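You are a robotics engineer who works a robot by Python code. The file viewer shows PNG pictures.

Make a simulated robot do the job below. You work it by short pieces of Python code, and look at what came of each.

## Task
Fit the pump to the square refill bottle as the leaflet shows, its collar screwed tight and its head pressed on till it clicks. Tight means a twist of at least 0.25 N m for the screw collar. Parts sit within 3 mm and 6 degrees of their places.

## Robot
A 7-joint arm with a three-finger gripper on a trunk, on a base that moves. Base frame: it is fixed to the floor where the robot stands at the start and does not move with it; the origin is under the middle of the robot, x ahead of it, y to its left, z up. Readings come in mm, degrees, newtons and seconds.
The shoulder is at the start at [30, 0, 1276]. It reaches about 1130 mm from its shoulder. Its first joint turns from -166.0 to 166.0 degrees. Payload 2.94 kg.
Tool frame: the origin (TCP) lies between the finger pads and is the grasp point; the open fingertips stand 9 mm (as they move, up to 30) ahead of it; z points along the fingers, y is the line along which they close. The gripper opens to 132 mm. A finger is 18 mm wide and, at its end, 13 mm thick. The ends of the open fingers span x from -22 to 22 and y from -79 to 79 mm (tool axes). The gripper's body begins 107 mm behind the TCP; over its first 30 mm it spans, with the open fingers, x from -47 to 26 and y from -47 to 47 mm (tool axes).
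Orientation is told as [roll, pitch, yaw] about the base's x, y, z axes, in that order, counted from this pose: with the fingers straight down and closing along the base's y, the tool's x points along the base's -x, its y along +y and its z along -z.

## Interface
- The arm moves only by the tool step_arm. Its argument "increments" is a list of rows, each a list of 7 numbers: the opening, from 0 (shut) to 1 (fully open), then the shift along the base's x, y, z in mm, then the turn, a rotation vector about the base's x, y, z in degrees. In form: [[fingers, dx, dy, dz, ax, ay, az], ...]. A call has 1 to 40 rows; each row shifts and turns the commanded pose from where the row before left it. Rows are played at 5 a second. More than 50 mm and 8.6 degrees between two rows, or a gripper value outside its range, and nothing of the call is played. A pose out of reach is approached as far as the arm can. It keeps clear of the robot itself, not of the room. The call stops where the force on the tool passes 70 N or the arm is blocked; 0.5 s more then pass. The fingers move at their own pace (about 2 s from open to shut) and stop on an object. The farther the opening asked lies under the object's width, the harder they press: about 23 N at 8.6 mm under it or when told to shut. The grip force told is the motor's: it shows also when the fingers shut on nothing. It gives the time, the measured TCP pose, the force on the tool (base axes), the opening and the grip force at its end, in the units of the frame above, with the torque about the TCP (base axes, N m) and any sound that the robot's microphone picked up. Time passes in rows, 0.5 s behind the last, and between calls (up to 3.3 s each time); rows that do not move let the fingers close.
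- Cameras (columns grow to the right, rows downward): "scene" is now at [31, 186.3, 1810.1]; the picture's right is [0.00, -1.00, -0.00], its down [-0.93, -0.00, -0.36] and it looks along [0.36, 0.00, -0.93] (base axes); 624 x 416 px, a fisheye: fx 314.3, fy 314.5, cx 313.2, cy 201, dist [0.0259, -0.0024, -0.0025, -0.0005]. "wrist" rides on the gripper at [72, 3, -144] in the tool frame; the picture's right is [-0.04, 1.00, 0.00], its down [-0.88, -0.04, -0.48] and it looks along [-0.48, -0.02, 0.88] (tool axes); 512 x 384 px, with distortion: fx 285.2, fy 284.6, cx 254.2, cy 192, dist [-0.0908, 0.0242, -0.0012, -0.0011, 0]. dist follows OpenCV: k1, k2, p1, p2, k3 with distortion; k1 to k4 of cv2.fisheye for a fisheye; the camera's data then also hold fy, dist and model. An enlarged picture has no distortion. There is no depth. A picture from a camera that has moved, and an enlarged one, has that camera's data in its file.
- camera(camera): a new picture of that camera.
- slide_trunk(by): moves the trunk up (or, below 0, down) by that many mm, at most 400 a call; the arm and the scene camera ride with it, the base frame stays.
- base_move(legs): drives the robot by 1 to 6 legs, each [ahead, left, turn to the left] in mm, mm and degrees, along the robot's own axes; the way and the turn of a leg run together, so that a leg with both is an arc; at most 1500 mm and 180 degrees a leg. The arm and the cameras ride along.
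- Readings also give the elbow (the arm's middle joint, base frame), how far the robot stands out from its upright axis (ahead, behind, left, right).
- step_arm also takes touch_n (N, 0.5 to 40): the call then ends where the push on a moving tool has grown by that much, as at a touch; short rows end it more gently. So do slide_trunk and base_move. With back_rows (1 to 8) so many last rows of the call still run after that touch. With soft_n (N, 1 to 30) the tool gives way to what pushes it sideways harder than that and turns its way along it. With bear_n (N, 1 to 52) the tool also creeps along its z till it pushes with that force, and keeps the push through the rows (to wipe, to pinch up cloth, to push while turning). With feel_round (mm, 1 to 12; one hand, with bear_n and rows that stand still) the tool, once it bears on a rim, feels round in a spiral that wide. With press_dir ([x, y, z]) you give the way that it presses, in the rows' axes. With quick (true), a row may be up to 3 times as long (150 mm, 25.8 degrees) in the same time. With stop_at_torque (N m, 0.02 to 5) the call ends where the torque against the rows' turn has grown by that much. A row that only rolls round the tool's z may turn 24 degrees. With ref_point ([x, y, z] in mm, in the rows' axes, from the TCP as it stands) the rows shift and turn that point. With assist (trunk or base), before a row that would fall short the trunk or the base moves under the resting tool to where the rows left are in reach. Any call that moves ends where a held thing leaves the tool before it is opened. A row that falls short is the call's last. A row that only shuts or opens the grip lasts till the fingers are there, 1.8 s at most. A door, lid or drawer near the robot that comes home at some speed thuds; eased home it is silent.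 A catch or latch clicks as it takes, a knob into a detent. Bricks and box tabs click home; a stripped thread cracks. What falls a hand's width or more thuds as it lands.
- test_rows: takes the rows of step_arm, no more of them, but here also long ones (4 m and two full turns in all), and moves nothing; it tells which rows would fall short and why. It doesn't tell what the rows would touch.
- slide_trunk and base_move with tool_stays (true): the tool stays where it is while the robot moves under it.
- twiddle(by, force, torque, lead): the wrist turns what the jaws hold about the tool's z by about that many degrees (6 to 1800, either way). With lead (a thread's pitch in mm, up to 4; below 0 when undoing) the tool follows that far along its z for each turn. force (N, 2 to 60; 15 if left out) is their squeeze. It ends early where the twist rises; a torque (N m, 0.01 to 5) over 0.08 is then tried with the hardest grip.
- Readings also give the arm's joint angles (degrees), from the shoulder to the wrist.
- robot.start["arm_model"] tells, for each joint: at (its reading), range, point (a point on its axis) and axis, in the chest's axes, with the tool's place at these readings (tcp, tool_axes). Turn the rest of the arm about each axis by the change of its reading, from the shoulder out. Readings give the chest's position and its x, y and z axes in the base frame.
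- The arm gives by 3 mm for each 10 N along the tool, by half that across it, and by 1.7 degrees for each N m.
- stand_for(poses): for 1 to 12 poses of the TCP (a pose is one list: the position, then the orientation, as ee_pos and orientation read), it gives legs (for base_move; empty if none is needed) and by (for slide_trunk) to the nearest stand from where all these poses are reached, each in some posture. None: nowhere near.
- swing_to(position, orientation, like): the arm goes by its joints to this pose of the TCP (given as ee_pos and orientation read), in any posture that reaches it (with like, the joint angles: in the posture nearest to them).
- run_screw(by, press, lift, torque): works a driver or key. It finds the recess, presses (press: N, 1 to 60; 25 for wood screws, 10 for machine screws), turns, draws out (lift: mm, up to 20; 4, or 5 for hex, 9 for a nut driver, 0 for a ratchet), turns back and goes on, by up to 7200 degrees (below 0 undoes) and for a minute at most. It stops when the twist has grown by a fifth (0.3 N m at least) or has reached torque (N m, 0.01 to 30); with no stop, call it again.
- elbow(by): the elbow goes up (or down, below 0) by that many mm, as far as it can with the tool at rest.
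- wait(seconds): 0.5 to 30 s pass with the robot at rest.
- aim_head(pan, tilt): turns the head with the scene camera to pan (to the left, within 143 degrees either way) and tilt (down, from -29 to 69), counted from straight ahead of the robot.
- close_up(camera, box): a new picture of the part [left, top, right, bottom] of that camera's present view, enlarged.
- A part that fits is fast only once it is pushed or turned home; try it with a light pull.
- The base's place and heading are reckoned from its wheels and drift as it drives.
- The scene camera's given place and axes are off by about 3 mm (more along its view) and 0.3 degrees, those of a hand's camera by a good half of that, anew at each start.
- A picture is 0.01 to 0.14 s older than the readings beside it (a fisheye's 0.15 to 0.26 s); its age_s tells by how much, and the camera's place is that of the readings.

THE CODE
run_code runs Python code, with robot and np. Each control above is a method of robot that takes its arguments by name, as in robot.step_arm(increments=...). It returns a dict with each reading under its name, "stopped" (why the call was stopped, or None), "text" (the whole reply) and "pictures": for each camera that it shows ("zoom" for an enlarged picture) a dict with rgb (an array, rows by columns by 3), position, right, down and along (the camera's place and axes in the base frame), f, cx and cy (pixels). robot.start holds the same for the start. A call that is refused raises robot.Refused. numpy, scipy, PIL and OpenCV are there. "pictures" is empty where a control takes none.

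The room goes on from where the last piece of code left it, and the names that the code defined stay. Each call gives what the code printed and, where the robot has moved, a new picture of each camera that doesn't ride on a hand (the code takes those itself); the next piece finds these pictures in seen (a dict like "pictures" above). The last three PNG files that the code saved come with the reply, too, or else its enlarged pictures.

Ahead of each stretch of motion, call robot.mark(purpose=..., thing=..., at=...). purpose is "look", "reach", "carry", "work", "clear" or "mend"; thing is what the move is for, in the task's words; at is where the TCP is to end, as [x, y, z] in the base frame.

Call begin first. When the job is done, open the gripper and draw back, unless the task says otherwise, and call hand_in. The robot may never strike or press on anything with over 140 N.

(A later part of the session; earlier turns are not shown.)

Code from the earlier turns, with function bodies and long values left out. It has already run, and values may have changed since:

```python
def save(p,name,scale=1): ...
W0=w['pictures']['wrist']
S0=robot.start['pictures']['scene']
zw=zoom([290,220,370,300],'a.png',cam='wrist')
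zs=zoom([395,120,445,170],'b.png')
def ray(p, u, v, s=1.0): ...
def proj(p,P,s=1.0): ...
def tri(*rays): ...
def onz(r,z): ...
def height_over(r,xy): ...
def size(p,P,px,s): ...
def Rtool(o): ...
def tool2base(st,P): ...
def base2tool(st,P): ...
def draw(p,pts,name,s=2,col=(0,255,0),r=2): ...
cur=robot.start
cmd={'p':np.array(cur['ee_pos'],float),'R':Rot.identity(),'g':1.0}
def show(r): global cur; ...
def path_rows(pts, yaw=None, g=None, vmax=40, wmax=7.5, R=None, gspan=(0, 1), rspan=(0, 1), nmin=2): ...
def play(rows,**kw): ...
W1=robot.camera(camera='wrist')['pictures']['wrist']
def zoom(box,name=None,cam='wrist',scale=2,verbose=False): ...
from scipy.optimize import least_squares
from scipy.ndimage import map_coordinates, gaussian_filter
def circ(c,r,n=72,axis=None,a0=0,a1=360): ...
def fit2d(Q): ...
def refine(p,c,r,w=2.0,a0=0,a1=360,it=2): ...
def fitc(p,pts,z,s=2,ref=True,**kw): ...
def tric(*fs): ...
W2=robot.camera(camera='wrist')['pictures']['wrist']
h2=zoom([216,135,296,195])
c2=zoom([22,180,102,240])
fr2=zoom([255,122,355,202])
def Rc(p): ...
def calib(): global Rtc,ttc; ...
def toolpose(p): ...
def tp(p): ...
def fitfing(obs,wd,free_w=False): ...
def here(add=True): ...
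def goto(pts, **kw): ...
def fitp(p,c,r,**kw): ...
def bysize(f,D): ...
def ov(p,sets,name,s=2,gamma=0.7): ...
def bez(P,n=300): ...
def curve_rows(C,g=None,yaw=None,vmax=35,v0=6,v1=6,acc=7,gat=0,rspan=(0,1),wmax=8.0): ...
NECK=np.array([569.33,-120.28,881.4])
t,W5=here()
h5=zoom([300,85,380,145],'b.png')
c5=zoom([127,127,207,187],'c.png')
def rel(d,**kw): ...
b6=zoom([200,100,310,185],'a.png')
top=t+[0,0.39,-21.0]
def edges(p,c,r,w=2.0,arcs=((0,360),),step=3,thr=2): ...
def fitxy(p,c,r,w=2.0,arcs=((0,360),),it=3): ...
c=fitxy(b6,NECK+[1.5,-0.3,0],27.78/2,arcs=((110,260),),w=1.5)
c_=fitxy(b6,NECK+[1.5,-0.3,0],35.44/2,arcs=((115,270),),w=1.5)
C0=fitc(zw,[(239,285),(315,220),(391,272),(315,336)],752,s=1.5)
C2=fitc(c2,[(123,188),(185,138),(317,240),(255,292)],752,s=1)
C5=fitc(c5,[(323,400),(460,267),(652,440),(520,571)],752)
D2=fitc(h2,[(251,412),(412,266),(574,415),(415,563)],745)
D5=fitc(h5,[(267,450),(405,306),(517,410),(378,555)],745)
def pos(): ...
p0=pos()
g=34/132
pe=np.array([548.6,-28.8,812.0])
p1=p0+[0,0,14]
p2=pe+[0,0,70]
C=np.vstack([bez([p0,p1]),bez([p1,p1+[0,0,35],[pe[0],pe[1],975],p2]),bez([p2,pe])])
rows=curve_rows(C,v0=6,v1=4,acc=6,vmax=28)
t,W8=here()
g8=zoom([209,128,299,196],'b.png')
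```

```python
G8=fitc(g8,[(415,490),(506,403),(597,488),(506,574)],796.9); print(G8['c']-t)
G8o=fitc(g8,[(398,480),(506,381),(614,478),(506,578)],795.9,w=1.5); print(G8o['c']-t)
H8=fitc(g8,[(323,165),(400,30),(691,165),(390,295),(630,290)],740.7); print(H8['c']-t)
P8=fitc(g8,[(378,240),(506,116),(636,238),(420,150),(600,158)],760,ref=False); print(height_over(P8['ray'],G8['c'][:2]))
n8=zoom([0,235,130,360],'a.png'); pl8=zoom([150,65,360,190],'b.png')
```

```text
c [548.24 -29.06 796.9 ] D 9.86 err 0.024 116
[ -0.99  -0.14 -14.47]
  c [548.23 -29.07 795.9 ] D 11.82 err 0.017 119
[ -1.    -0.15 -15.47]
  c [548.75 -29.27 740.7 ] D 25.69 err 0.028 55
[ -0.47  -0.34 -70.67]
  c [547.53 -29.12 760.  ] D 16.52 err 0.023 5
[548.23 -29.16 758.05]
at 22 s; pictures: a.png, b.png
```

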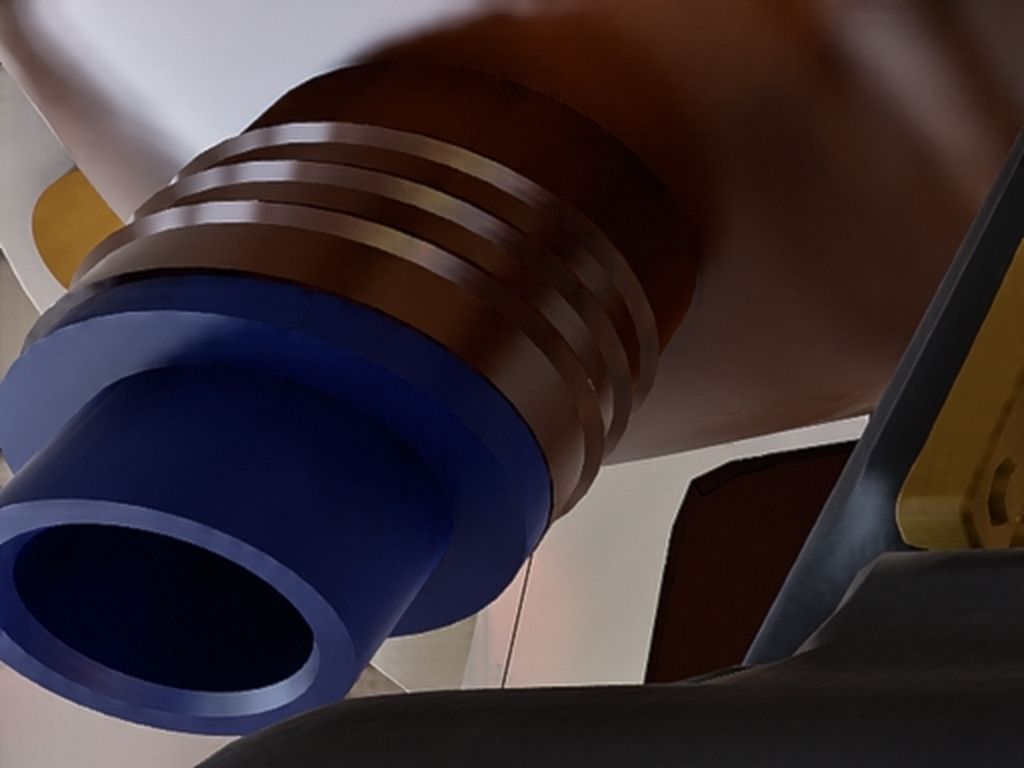

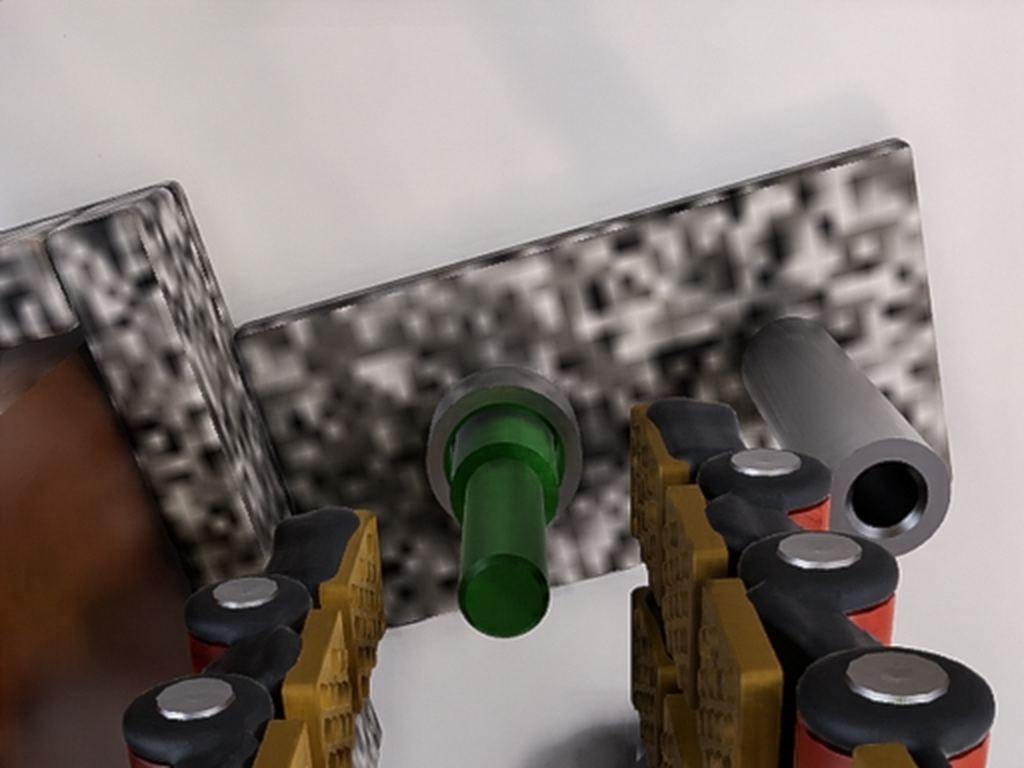

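```python
r=play([[26/132,-0.7,-0.9,0,0,0,0],[0,0,0,0,0,0,0],[0,0,0,0,0,0,0]])
t,W9=here(); g9=zoom([209,118,299,186],'a.png')
G9=fitp(g9,t+[0,0.7,-14.5],9.86/2,w=3); print(G9['c']-t)
# ridge heights on the neck
def oncyl(r_,c,R):
    o,d=r_;oc=o[:2]-np.array(c[:2]);a=d[:2]@d[:2];b=2*oc@d[:2];cc=oc@oc-R*R
    return o+d*(-b-np.sqrt(b*b-4*a*cc))/2/a
Bt=fitc(n8,[(0,510),(70,499),(250,550),(353,660),(220,735),(60,690)],894.2); X=bysize(Bt,24.32); print(X)
for uv,R in [((330,293),17.1),((312,330),17.1),((352,240),17.7),((362,216),18.7),((370,198),17.7),((380,175),18.7),((387,158),17.7),((397,136),18.7),((425,68),17.7)]:
    print(uv,oncyl(ray(n8,*uv,2),X,R))
```

```text
{'clock': 24.0, 'ee_pos': [548.4, -28.1, 812.3], 'orientation': [-0.1, 0.2, 0.1], 'force': [-0.4, 0.5, -0.3], 'moment': [-0.04, 0.02, -0.04], 'grip_width': 9.8, 'gripper_force': 22.9, 'joint angles': [3.2, 37.5, 37.8, 88.9, -0.4, 15.7, -2.8], 'stopped': None}
  > mean force: [0.04, -0.07, 0.0]
  > joints allow a turn about the tool's z of: [170.0, -170.0]
cmd [547.7  -29.76 812.19] [0. 0. 0.]
tool [548.03 -27.54 811.42] [-0.03  0.35 -0.01]
  c [547.99 -26.74 796.92] D 10.40 err 0.065 95
[ -0.05   0.8  -14.5 ]
  c [ 568.   -118.59  894.2 ] D 23.90 err 0.045 83
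[ 569.6  -120.24  893.13]
(330, 293) [ 554.75 -111.74  880.03]
(312, 330) [ 555.13 -111.11  882.81]
(352, 240) [ 553.71 -112.43  876.31]
(362, 216) [ 552.72 -112.18  875.09]
(370, 198) [ 553.25 -113.44  872.77]
(380, 175) [ 552.28 -113.17  871.54]
(387, 158) [ 552.84 -114.53  869.16]
(397, 136) [ 551.89 -114.23  867.93]
(425, 68) [ 552.1  -117.55  859.91]
at 24 s; pictures: scene, a.png
```

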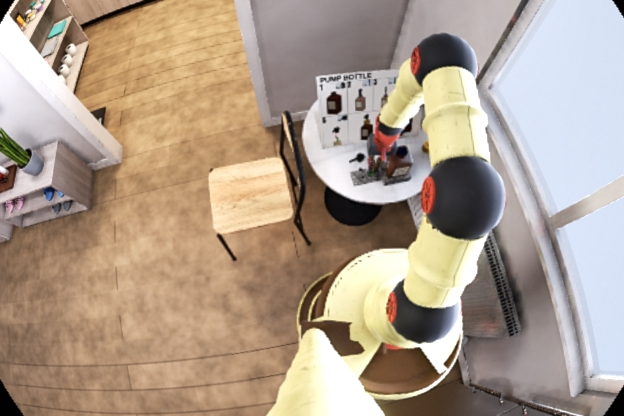

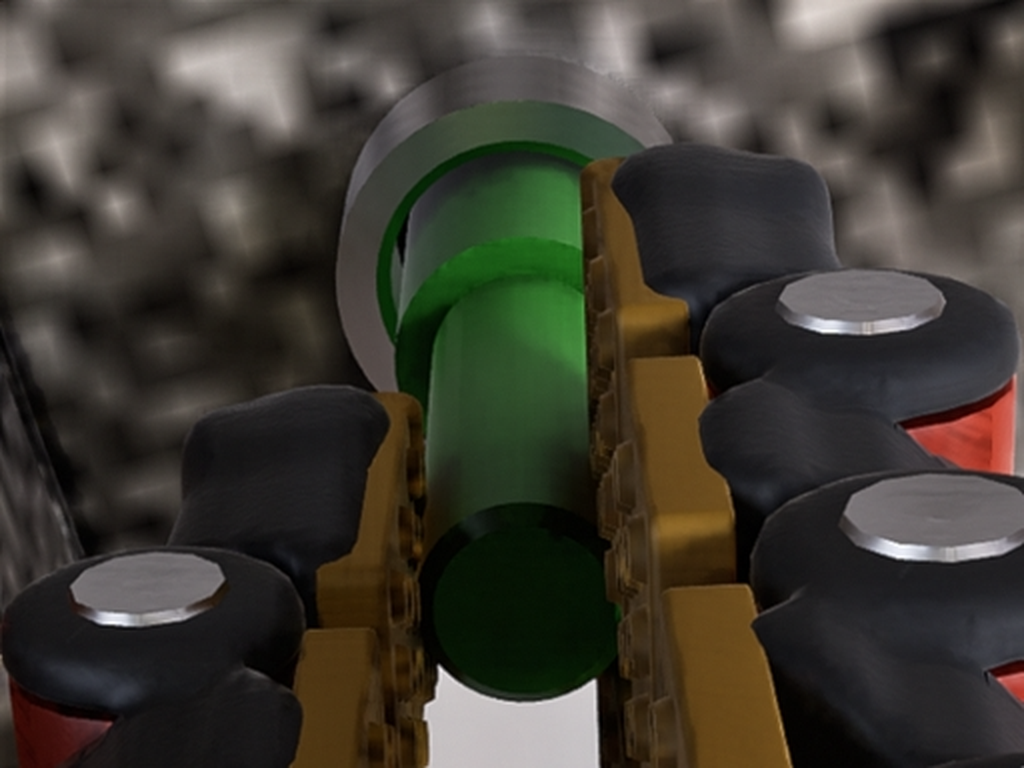

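```python
p0=pos(); pe=np.array([569.4,-121.4,993.0]); p1=p0+[0,0,60]
C=np.vstack([bez([p0,p1]),bez([p1,[p0[0],p0[1],1010],[566,-105,1030],pe])])
print([ (c_.round(0)) for c_ in C[300::40]])
robot.mark(purpose='carry',thing='pump stem (green)',at=[569.4,-121.4,940])
r=play(curve_rows(C,v0=5,v1=5,acc=6,vmax=30)); t,W10=here(); g10=zoom([209,108,299,176],'a.png'); g10b=zoom([214,130,294,190],'b.png'); s10=zoom([380,112,440,172],'c.png',cam='scene',scale=1.5)
c10=zoom([110,155,190,215]);h10=zoom([310,100,400,168])
```

```text
[array([548., -28., 872.]), array([549., -32., 921.]), array([551., -42., 959.]), array([555., -56., 985.]), array([ 559.,  -73., 1002.]), array([ 562.,  -90., 1009.]), array([ 566., -106., 1008.]), array([ 569., -118.,  999.])]
{'clock': 27.9, 'ee_pos': [569.2, -123.4, 992.4], 'orientation': [0.0, 0.2, 0.0], 'force': [0.3, 0.0, -0.3], 'moment': [-0.02, 0.02, 0.01], 'grip_width': 9.8, 'gripper_force': 22.9, 'joint angles': [13.0, 22.1, 30.2, 94.3, -0.2, 33.4, -12.8], 'stopped': None}
  > joints allow a turn about the tool's z of: [180.0, -160.0]
cmd [ 568.88 -123.34  993.33] [0. 0. 0.]
tool [ 568.89 -124.26  993.82] [-0.03  0.44 -0.11]
at 28 s; pictures: scene, a.png, b.png, c.png
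```

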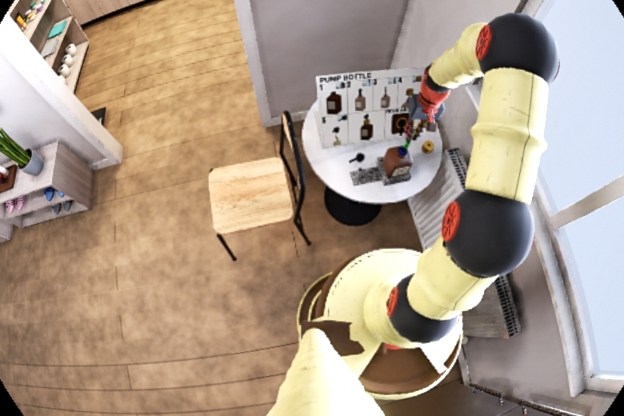

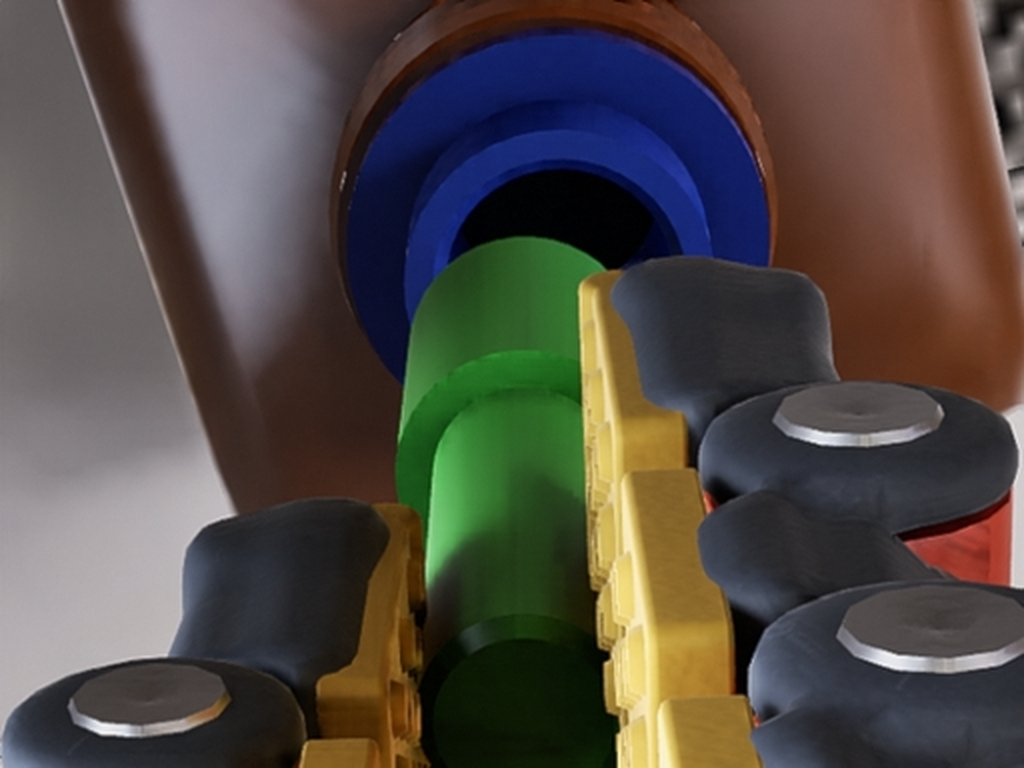

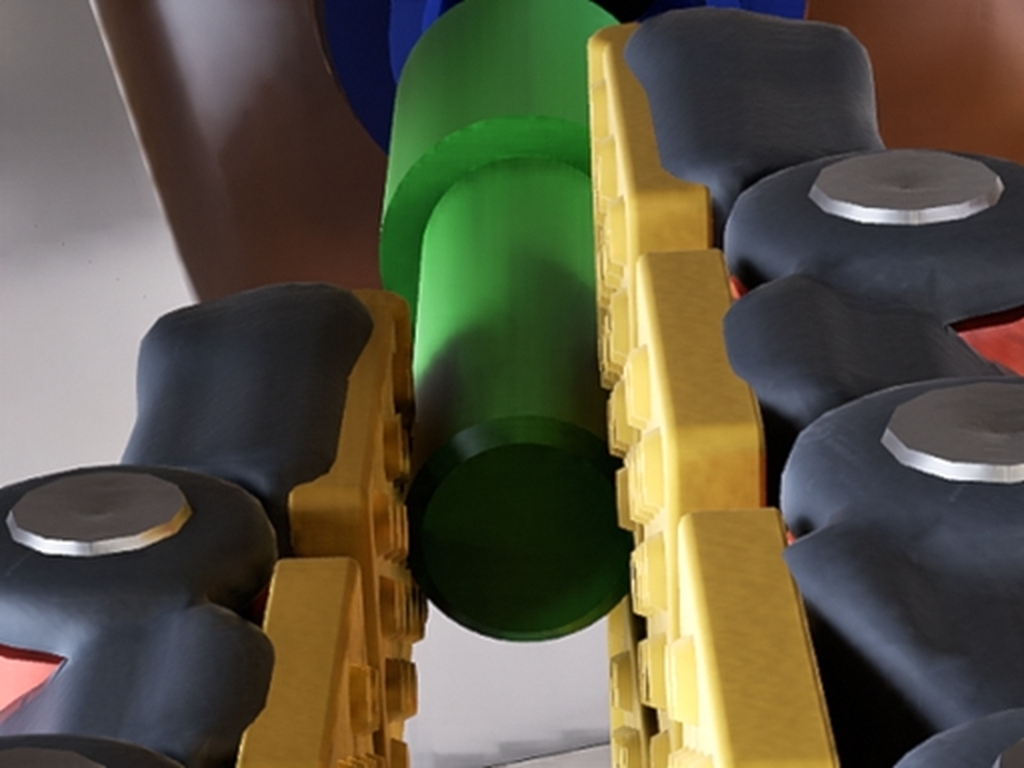

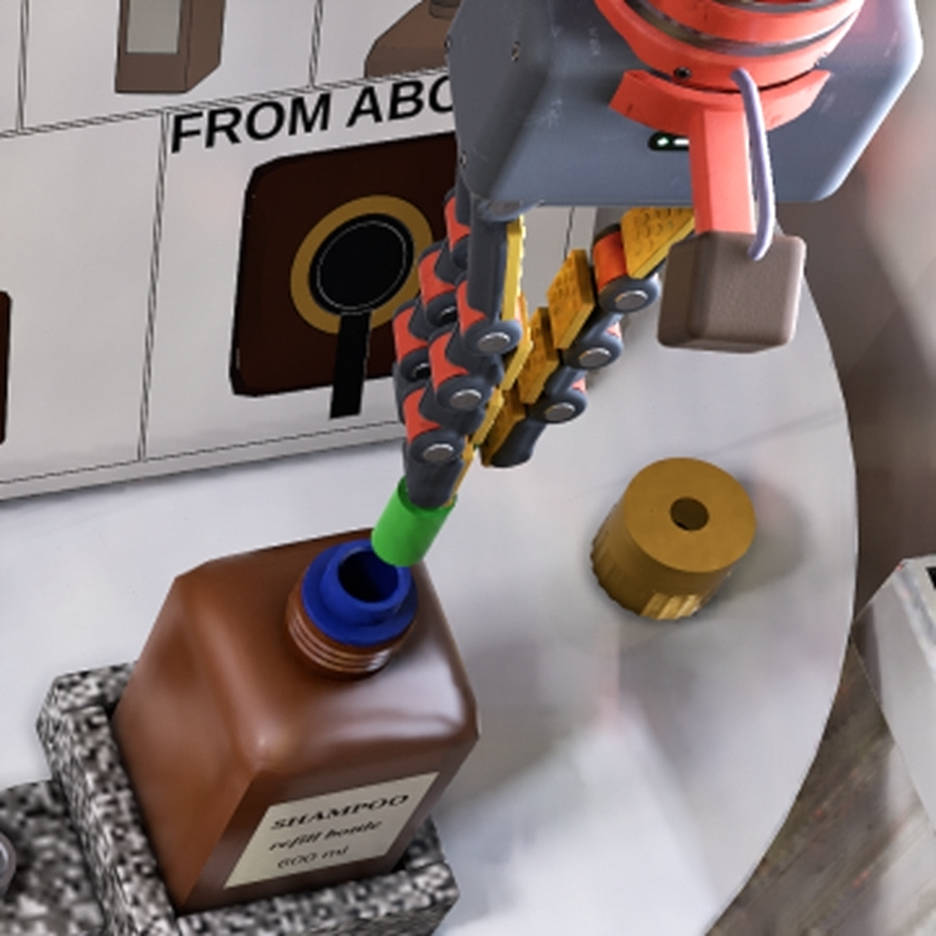

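```python
Bc=fitc(g10,[(432,275),(470,193),(556,159),(650,199),(682,250)],893.8,a0=100,a1=270,w=1.5); print(bysize(Bc,19.845))
Fc=fitc(g10,[(346,235),(420,78),(556,29),(700,85),(768,235),(380,350)],883.9,a0=85,a1=310,w=1.5); print(bysize(Fc,34.23))
Gt=fitc(g10b,[(424,540),(525,444),(525,636),(450,475),(600,475)],t[2]-14.5,ref=False); print(Gt['c']-t)
Gp=fitc(g10,[(396,470),(430,388),(525,351),(575,360),(403,505)],t[2]-14.5-38.8,a0=160,a1=285,w=1.5); print(Gp['c']-t)
Gb=fitc(g10,[(412,322),(445,268),(524,237),(598,263)],t[2]-14.5-68.5,a0=140,a1=262,w=1.5); print(Gb['c']-t)
gb=fitxy(g10,Gb['c'],16.65/2,arcs=((140,262),)); print('bore - stem',Bc['c']-gb)
Bs=fitc(s10,[(326,572),(367,538),(367,609),(340,598),(400,595)],893.8,s=1.5,ref=False)
Fs=fitc(s10,[(301,595),(360,644),(418,597),(320,555)],883.9,s=1.5,w=1,a0=-90+180,a1=180+180)
Gs=fitc(s10,[(372,543),(380,558),(400,566),(421,558)],gb[2],s=1.5,ref=False)
print(Fs['c']-Gs['c'])
```

```text
c [ 569.44 -120.71  893.8 ] D 19.96 err 0.027 116
[ 569.04 -120.71  895.17]
  c [ 568.78 -120.7   883.9 ] D 34.29 err 0.044 93
[ 568.65 -120.7   884.38]
  c [ 568.65 -123.42  979.32] D 9.95 err 0.061 5
[ -0.24   0.84 -14.5 ]
  c [ 568.15 -123.44  940.52] D 16.79 err 0.026 115
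[ -0.74   0.82 -53.3 ]
  c [ 569.19 -123.42  910.82] D 17.09 err 0.028 119
[  0.3    0.84 -83.  ]
  c [ 568.94 -123.48  910.82] err 0.040 40
bore - stem [  0.5    2.76 -17.02]
  c [ 577.87 -119.29  893.8 ] D 24.33 err 0.041 5
  c [ 576.87 -120.64  883.9 ] D 33.91 err 0.099 51
  c [ 578.04 -124.33  910.82] D 15.84 err 0.031 4
[ -1.17   3.69 -26.92]
at 28 s; pictures: none, as the robot has not moved
```

```python
r=play([[0,0.35,1.3,-4,0,0,0],[0,0.35,1.3,-5,0,0,0],[0,0,0.1,-4,0,0,0]])
t,W11=here(); g11=zoom([209,108,299,176],'a.png')
Bc=fitp(g11,[569.4,-120.6,894.3],19.9/2,a0=100,a1=270,w=3); print(bysize(Bc,19.845))
gb=fitxy(g11,t+[0,0.8,-81.5],16.65/2,arcs=((140,262),),w=3); print('bore - stem',Bc['c']-gb)
ov(g11,[circ(Bc['c'],Bc['r']),circ(gb,16.65/2)],'a.png')
```

```text
{'clock': 29.0, 'ee_pos': [569.7, -122.1, 980.9], 'orientation': [0.0, 0.1, 0.1], 'force': [-0.7, -0.4, 0.4], 'moment': [-0.01, -0.03, 0.03], 'grip_width': 9.8, 'gripper_force': 23.2, 'joint angles': [12.7, 23.1, 30.9, 94.0, -0.2, 32.0, -12.6], 'stopped': None}
  > joints allow a turn about the tool's z of: [180.0, -160.0]
cmd [ 569.58 -120.64  980.33] [0. 0. 0.]
tool [ 568.4  -121.2   979.91] [ 0.01  0.36 -0.08]
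  c [ 569.17 -120.18  894.3 ] D 19.77 err 0.023 115
[ 569.45 -120.19  893.42]
  c [ 568.16 -120.34  898.41] err 0.034 40
bore - stem [ 1.01  0.15 -4.11]
at 29 s; pictures: scene, a.png
```

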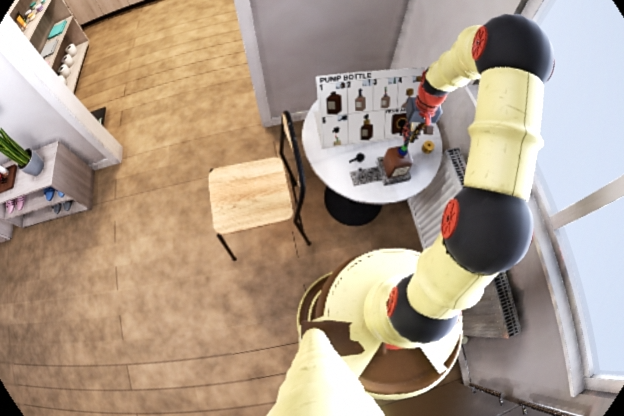

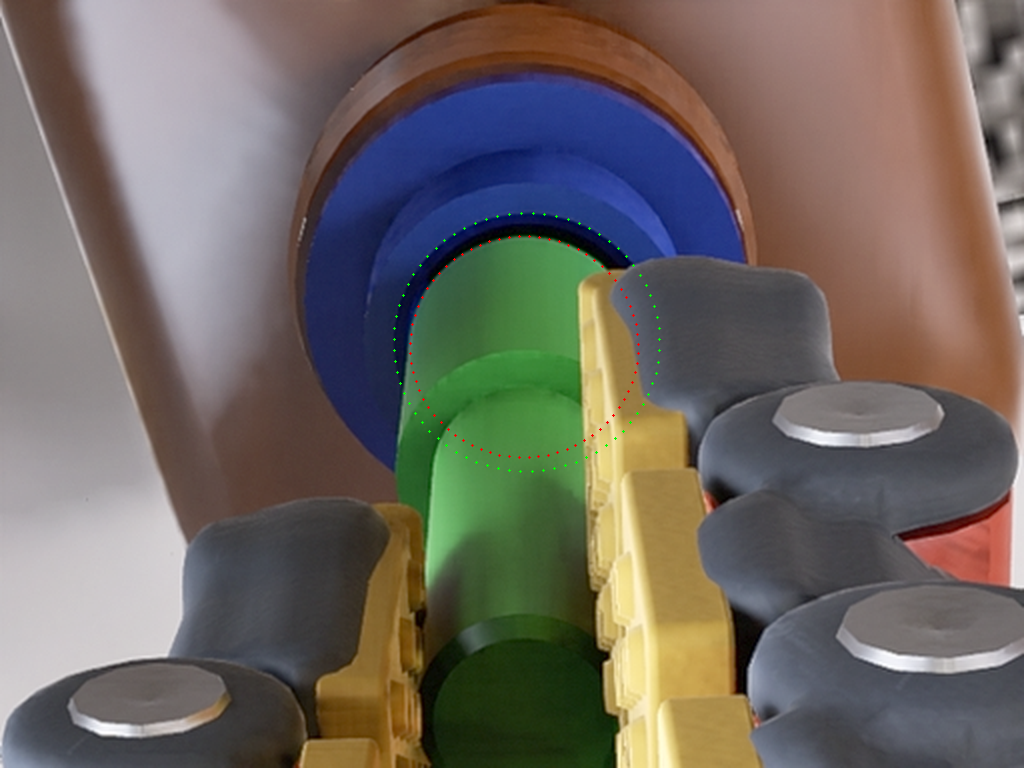

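```python
rows=[[0,0.6,0.1,-2,0,0,0],[0,0,0,-3,0,0,0],[0,0,0,-3,0,0,0]]+[[0,0,0,-4,0,0,0]]*6+[[0,0,0,-2,0,0,0]]*11
r=play(rows,touch_n=4)
t,W12=here(); g12=zoom([209,118,299,186],'a.png'); s12=zoom([380,122,440,182],'b.png',cam='scene',scale=1.5)
```

```text
{'clock': 31.6, 'ee_pos': [570.4, -119.6, 947.8], 'orientation': [0.0, 0.1, 0.1], 'force': [0.9, -0.7, 1.0], 'moment': [-0.01, -0.07, -0.02], 'grip_width': 9.8, 'gripper_force': 22.7, 'joint angles': [12.6, 26.0, 32.1, 92.5, -0.2, 29.2, -12.4], 'stopped': "stopped in row 11: the force on the tool changed by as much as was asked; the commanded pose now lies on the row's line, as far along as the tool got"}
  > joints allow a turn about the tool's z of: [180.0, -160.0]
  > stopped in row 11: the force on the tool changed by as much as was asked; the commanded pose now lies on the row's line, as far along as the tool got
cmd [ 570.4 -119.6  947.8] [0. 0. 0.]
tool [ 570.44 -120.38  949.17] [-0.03  0.23 -0.05]
at 32 s; pictures: scene, a.png, b.png
```

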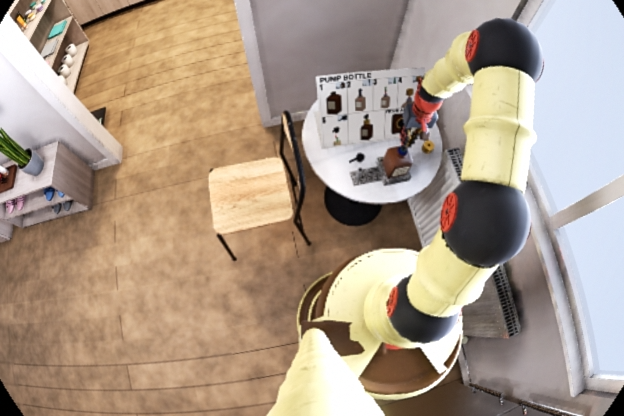

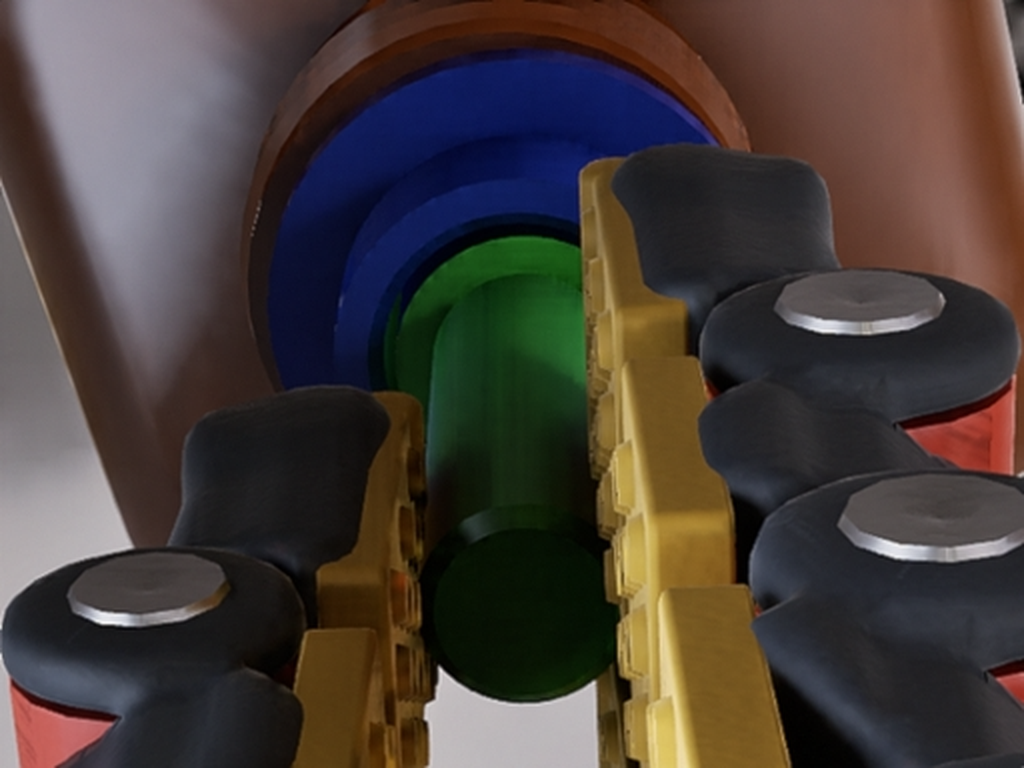

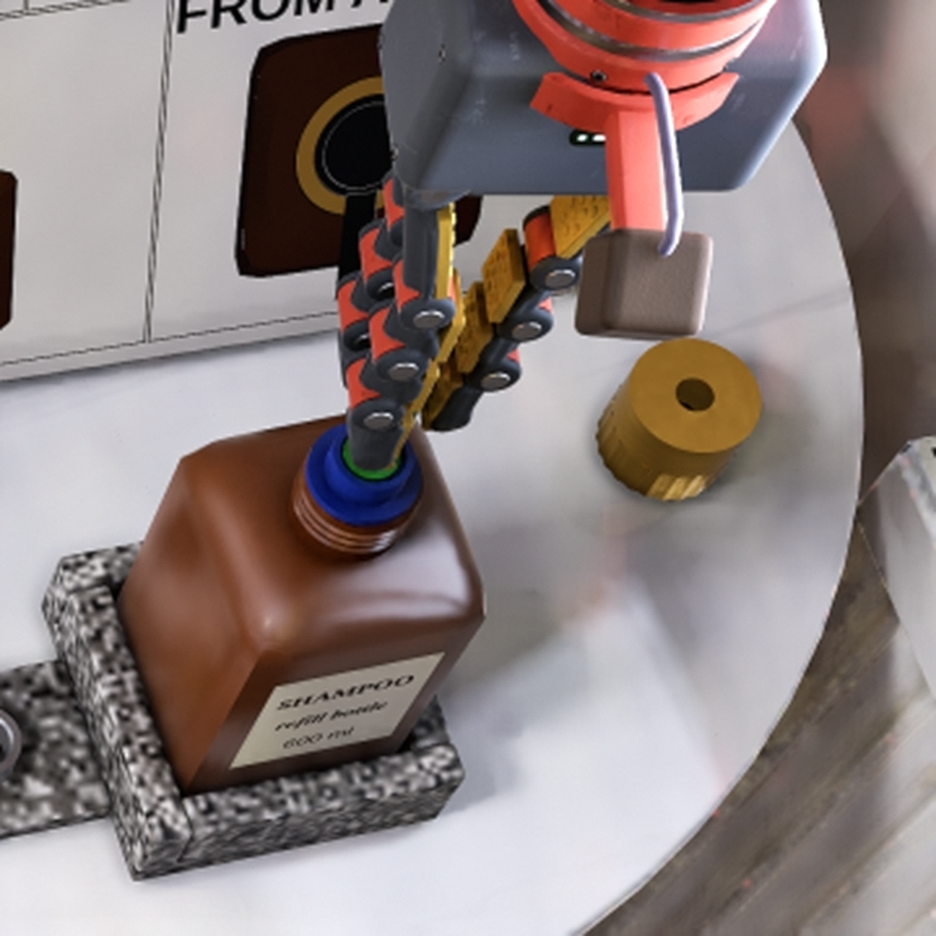

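```python
robot.mark(purpose='clear',thing='pump stem (green)',at=[570,-120.4,975])
r=play([[22/132,0,0,0,0,0,0]])
t,W13=here(); g13=zoom([209,118,299,186],'a.png'); s13=zoom([380,122,440,182],'b.png',cam='scene',scale=1.5)
```

```text
{'clock': 32.6, 'ee_pos': [570.5, -120.3, 947.7], 'orientation': [0.0, 0.1, 0.1], 'force': [-0.6, -0.4, 0.5], 'moment': [-0.01, -0.01, -0.01], 'grip_width': 22.5, 'gripper_force': 0.1, 'joint angles': [12.6, 26.0, 32.2, 92.5, -0.3, 29.2, -12.4], 'stopped': None}
  > mean force: [0.03, 0.04, 0.24]
  > joints allow a turn about the tool's z of: [180.0, -160.0]
cmd [ 570.4 -119.6  947.8] [0. 0. 0.]
tool [ 569.86 -120.5   948.6 ] [-0.03  0.3  -0.06]
at 33 s; pictures: scene, a.png, b.png
```

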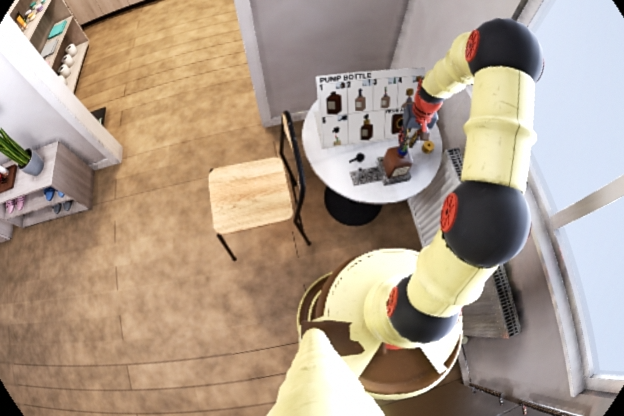

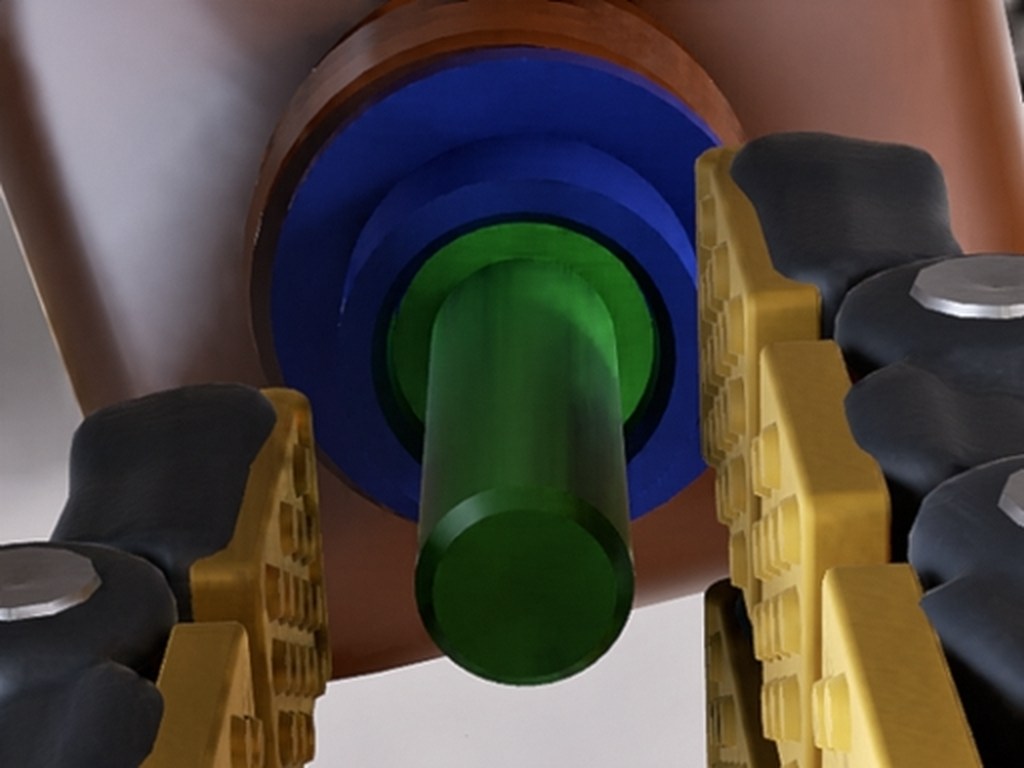

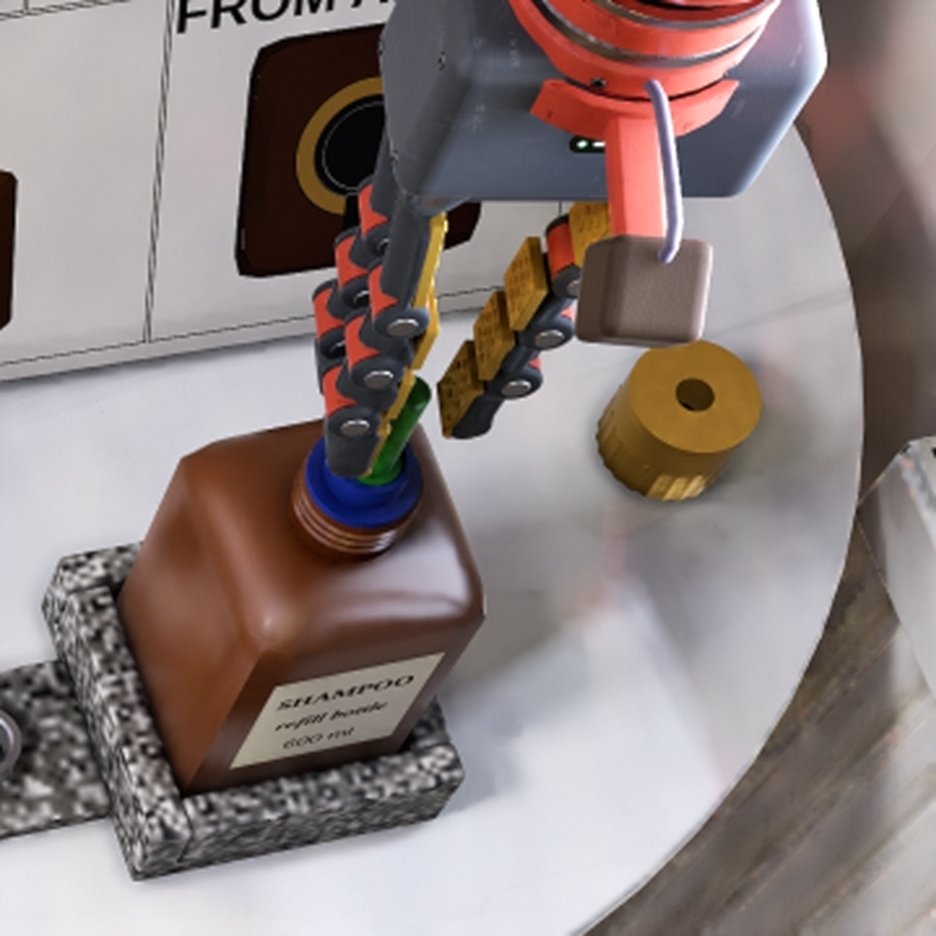

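```python
Bc=fitc(g13,[(371,350),(522,211),(677,350),(420,243),(640,450)],894.2,w=1.5,a0=50,a1=310); print(bysize(Bc,19.845))
Gp=fitc(g13,[(392,342),(522,223),(654,342),(430,255)],894.2,w=1.5,a0=60,a1=300)
Gt=fitc(g13,[(433,597),(525,508),(618,597),(525,682)],933,w=1.5); print(bysize(Gt,9.86))
Gt=fitc(g13,[(416,585),(525,486),(634,585),(525,686)],932,w=1.5); print(bysize(Gt,11.82))
print('radiator corner',tri(ray(zs,778,521,1.5),ray(W0,561,503,2),ray(W1,220,378,2)))
print('radiator back corner',tri(ray(W0,503,516,2),ray(W1,163,395,2),ray(W5,186,326,2)))
print('sill corner',tri(ray(S0,931,174,2),ray(W5,141,625,2)))
```

```text
c [ 569.53 -119.74  894.2 ] D 19.93 err 0.023 120
[ 569.22 -119.73  895.07]
  c [ 568.67 -119.7   894.2 ] D 17.00 err 0.035 113
  c [ 569.   -119.66  933.  ] D 10.03 err 0.025 112
[ 567.83 -119.61  935.64]
  c [ 568.98 -119.66  932.  ] D 12.04 err 0.018 117
[ 567.7  -119.61  934.92]
radiator corner (array([ 673.47, -367.24,  730.29]), array([7.31, 4.24, 4.67]))
radiator back corner (array([ 687.93, -431.78,  726.76]), array([1.24, 0.63, 1.87]))
sill corner (array([ 848.96, -411.08,  944.23]), array([2.15, 2.15]))
at 33 s; pictures: none, as the robot has not moved
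```

```python
p0=pos(); pe=np.array([678.2,-283.0,757.5]); p1=p0+[0,0,14]; p2=pe+[0,0,70]
C=np.vstack([bez([p0,p1]),bez([p1,p1+[0,0,55],[pe[0],pe[1],1000],p2]),bez([p2,pe])])
print([ (c_.round(0)) for c_ in C[300:600:30]])
rows=curve_rows(C,v0=7,v1=4,acc=7,vmax=36,g=62/132); print(len(rows),robot.test_rows(increments=rows)['text'])
robot.mark(purpose='reach',thing='screw collar',at=[float(x) for x in pe])
r=play(rows); t,W14=here(); save(W14,'a.png',2); c14=zoom([184,125,324,230],'b.png'); s14=zoom([395,115,455,175],'c.png',cam='scene',scale=1.5)
```

```text
[array([ 570., -120.,  962.]), array([ 573., -125.,  976.]), array([ 581., -137.,  986.]), array([ 594., -156.,  990.]), array([ 608., -178.,  988.]), array([ 624., -202.,  980.]), array([ 640., -226.,  965.]), array([ 655., -248.,  942.]), array([ 667., -267.,  912.]), array([ 675., -279.,  873.])]
16 every row is in reach
{'clock': 36.8, 'ee_pos': [683.7, -282.9, 767.5], 'orientation': [1.6, -0.1, 0.0], 'force': [0.8, 8.3, 14.9], 'moment': [0.43, -0.01, -0.05], 'grip_width': 65.9, 'gripper_force': 6.3, 'joint angles': [24.1, 64.5, 22.6, 55.5, 2.6, 37.7, -26.2], 'stopped': None}
  > joints allow a turn about the tool's z of: [190.0, -140.0]
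cmd [ 678.42 -282.2   757.15] [0. 0. 0.]
tool [ 680.13 -284.04  763.31] [ 0.81  0.1  -0.34]
at 37 s; pictures: scene, a.png, b.png, c.png
```

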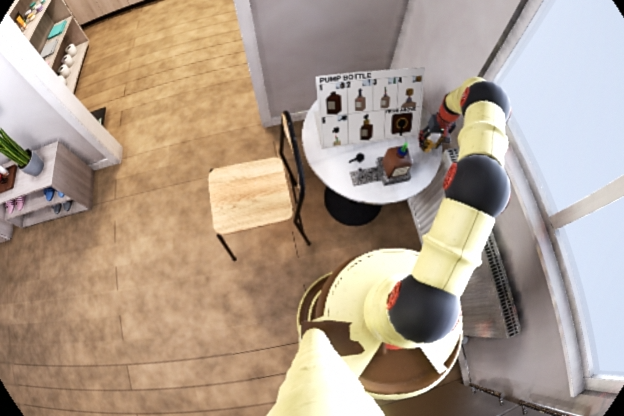

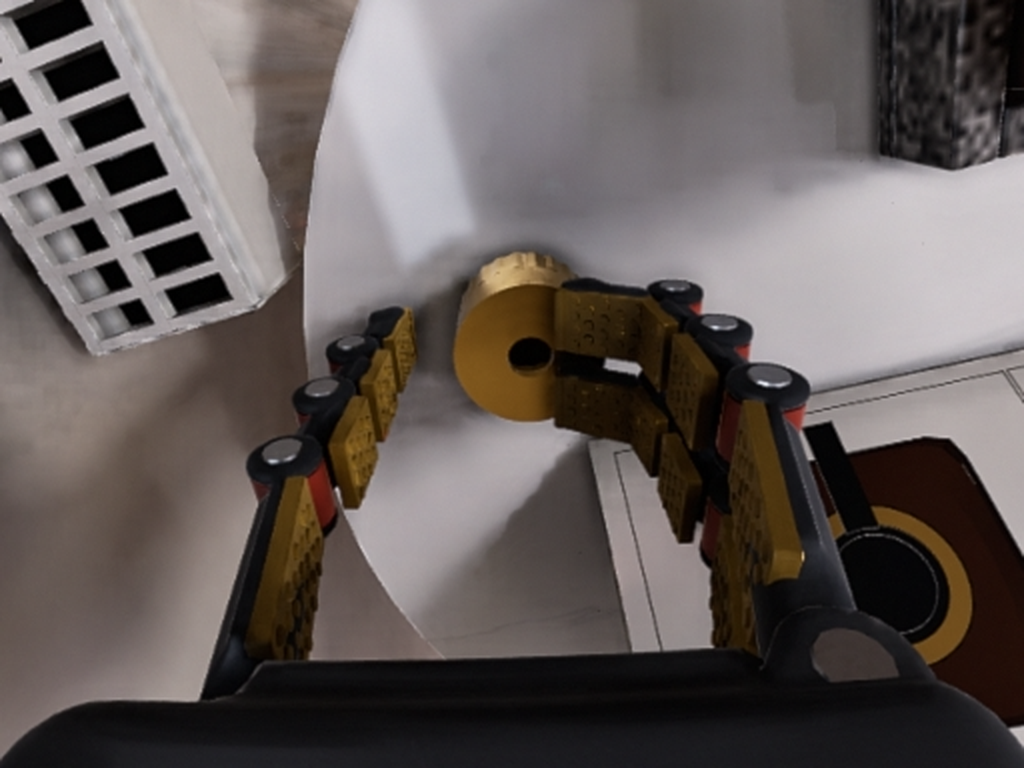

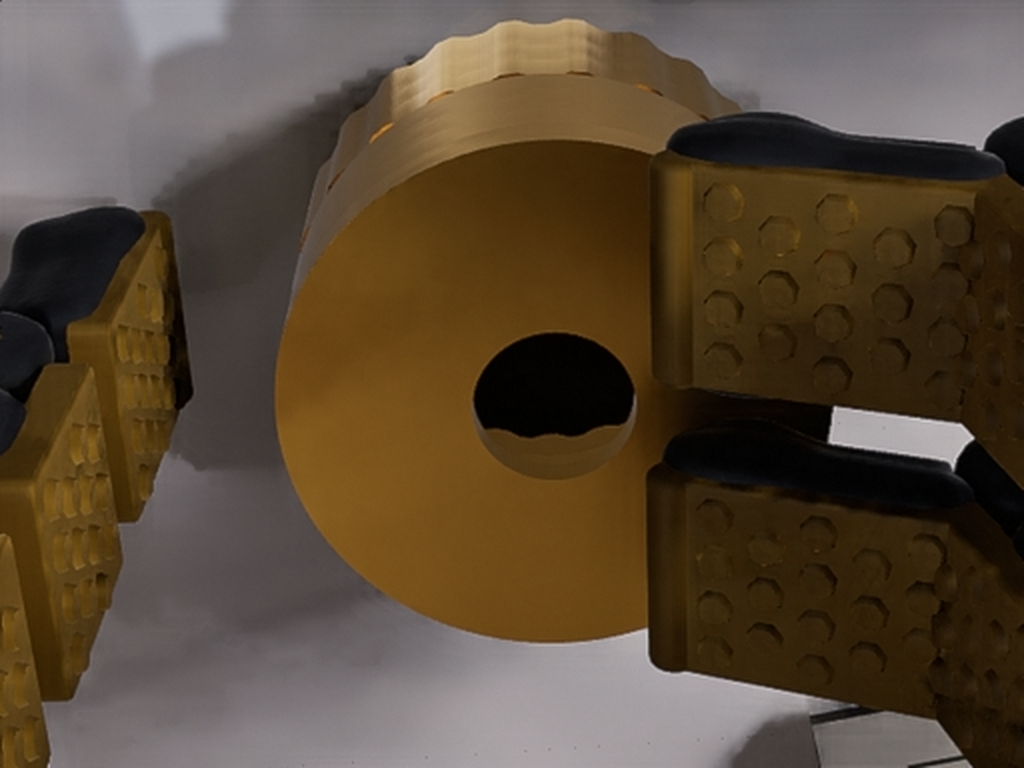

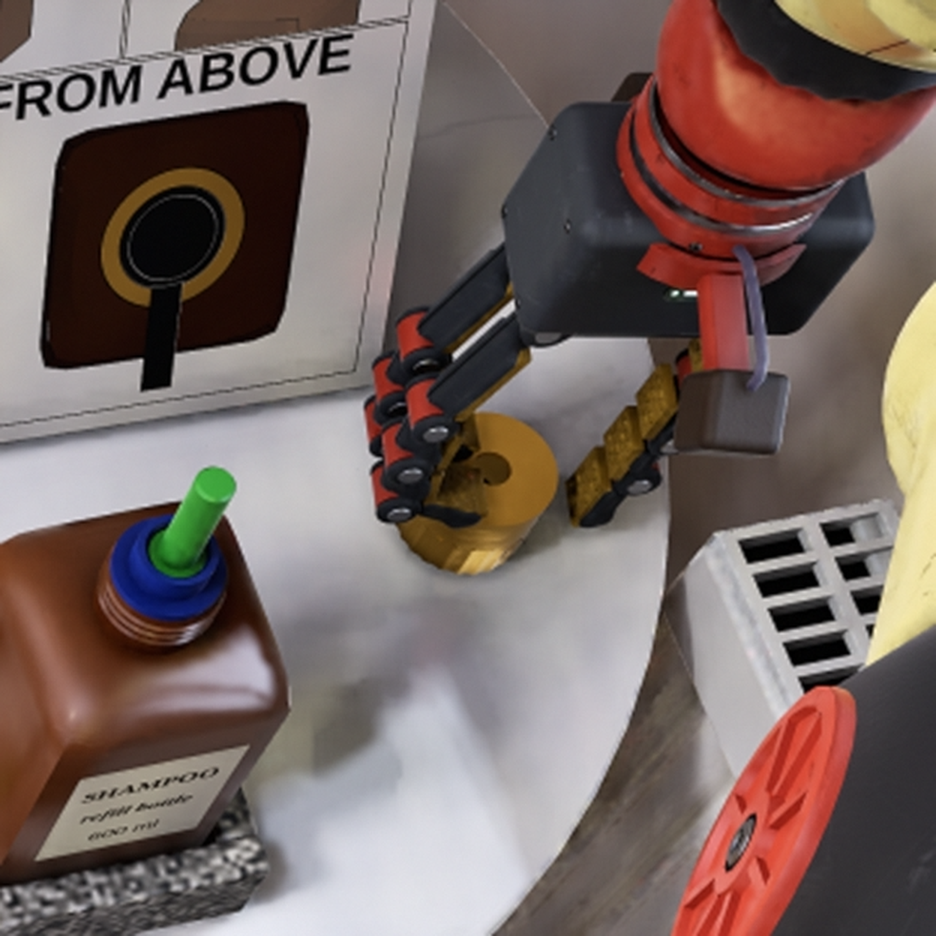

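```python
t,W15=here(False); R_=toolpose(W15)[1]
def ontoolx(p,u,v,X,s=2):
    t,R=toolpose(p);o,d=ray(p,u,v,s);o=R.T@(o-t);d=R.T@d;return o+d*(X-o[0])/d[0]
print('now joint',ontoolx(W14,675,288,23),'tip',ontoolx(c14,655,160,22),'2nd',ontoolx(W14,719,322,23),'3rd',ontoolx(W14,768,376,23))
print('free joint',ontoolx(W2,631,287,23),'tip',ontoolx(fr2,343,83,22),'2nd',ontoolx(W2,658,321,23),'3rd',ontoolx(W2,695,375,23))
print('thumb',ontoolx(W14,351,343,10),ontoolx(W14,412,309,9))
C14=fitc(c14,[(276,395),(554,140),(554,643),(350,215),(350,565)],752.5,a0=160,a1=380); print(bysize(C14,46.13))
Cs=fitc(s14,[(557,475),(500,413),(500,527),(540,433)],752.5,s=1.5,ref=False); Cs0=fitc(zs,[(633,485),(560,419),(570,533),(499,470)],752.5,s=1.5)
print(cur['text'])
```

```text
tool [ 682.02 -285.03  761.48] [ 0.28 -0.1  -0.24]
now joint [23.   44.   -3.99] tip [22.   11.38 -2.12] 2nd [ 23.    47.86 -27.28] 3rd [ 23.    48.56 -53.11]
free joint [23.   32.96 -2.12] tip [22.   21.66 26.94] 2nd [ 23.    34.6  -25.56] 3rd [ 23.    35.44 -51.69]
thumb [ 10.   -42.49  -1.82] [  9.   -29.87  25.1 ]
  c [ 684.98 -281.5   752.5 ] D 45.96 err 0.026 119
[ 685.26 -281.5   751.93]
  c [ 692.83 -279.44  752.5 ] D 47.10 err 0.006 4
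  c [ 685.67 -282.23  752.5 ] D 45.90 err 0.099 118
clock: 36.8
ee_pos: [683.7, -282.9, 767.5]
orientation: [1.6, -0.1, 0.0]
force: [0.8, 8.3, 14.9]
moment: [0.43, -0.01, -0.05]
grip_width: 65.9
gripper_force: 6.3
joint angles: [24.1, 64.5, 22.6, 55.5, 2.6, 37.7, -26.2]
elbow: [418.9, -174.1, 1339.8]
joints allow a turn about the tool's z of: [190.0, -140.0]
trunk travel left (down, up): [-339.0, 201.0]
robot x, y, heading: [0.5, -2.0, 0.1]
stands out: [748.0, 270.0, 272.0, 350.0]
chest position: [5.2, 0.3, 1274.6]
chest axes: [[1.0, -0.0001, -0.0036], [0.0001, 1.0, -0.0005], [0.0036, 0.0005, 1.0]]
head pan, tilt: [0.2, 68.8]
at 37 s; pictures: none, as the robot has not moved
```

```python
robot.mark(purpose='mend',thing='screw collar',at=[682,-308,795])
show(robot.wait(seconds=0.5)); t,W15=here(False); c15=zoom([184,115,354,242],'a.png'); s15=zoom([395,115,455,175],'b.png',cam='scene',scale=1.5)
```

```text
{'clock': 37.9, 'ee_pos': [680.2, -284.5, 761.2], 'orientation': [0.1, -0.1, -0.1], 'force': [1.3, 3.6, 6.7], 'moment': [0.15, 0.02, -0.03], 'grip_width': 64.4, 'gripper_force': 2.4, 'joint angles': [23.8, 64.1, 23.4, 56.2, 0.4, 36.0, -24.0], 'stopped': None}
  > mean force: [1.66, 3.32, 6.97]
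tool [ 681.81 -284.66  761.57] [ 0.26 -0.09 -0.21]
at 38 s; pictures: scene, a.png, b.png
```

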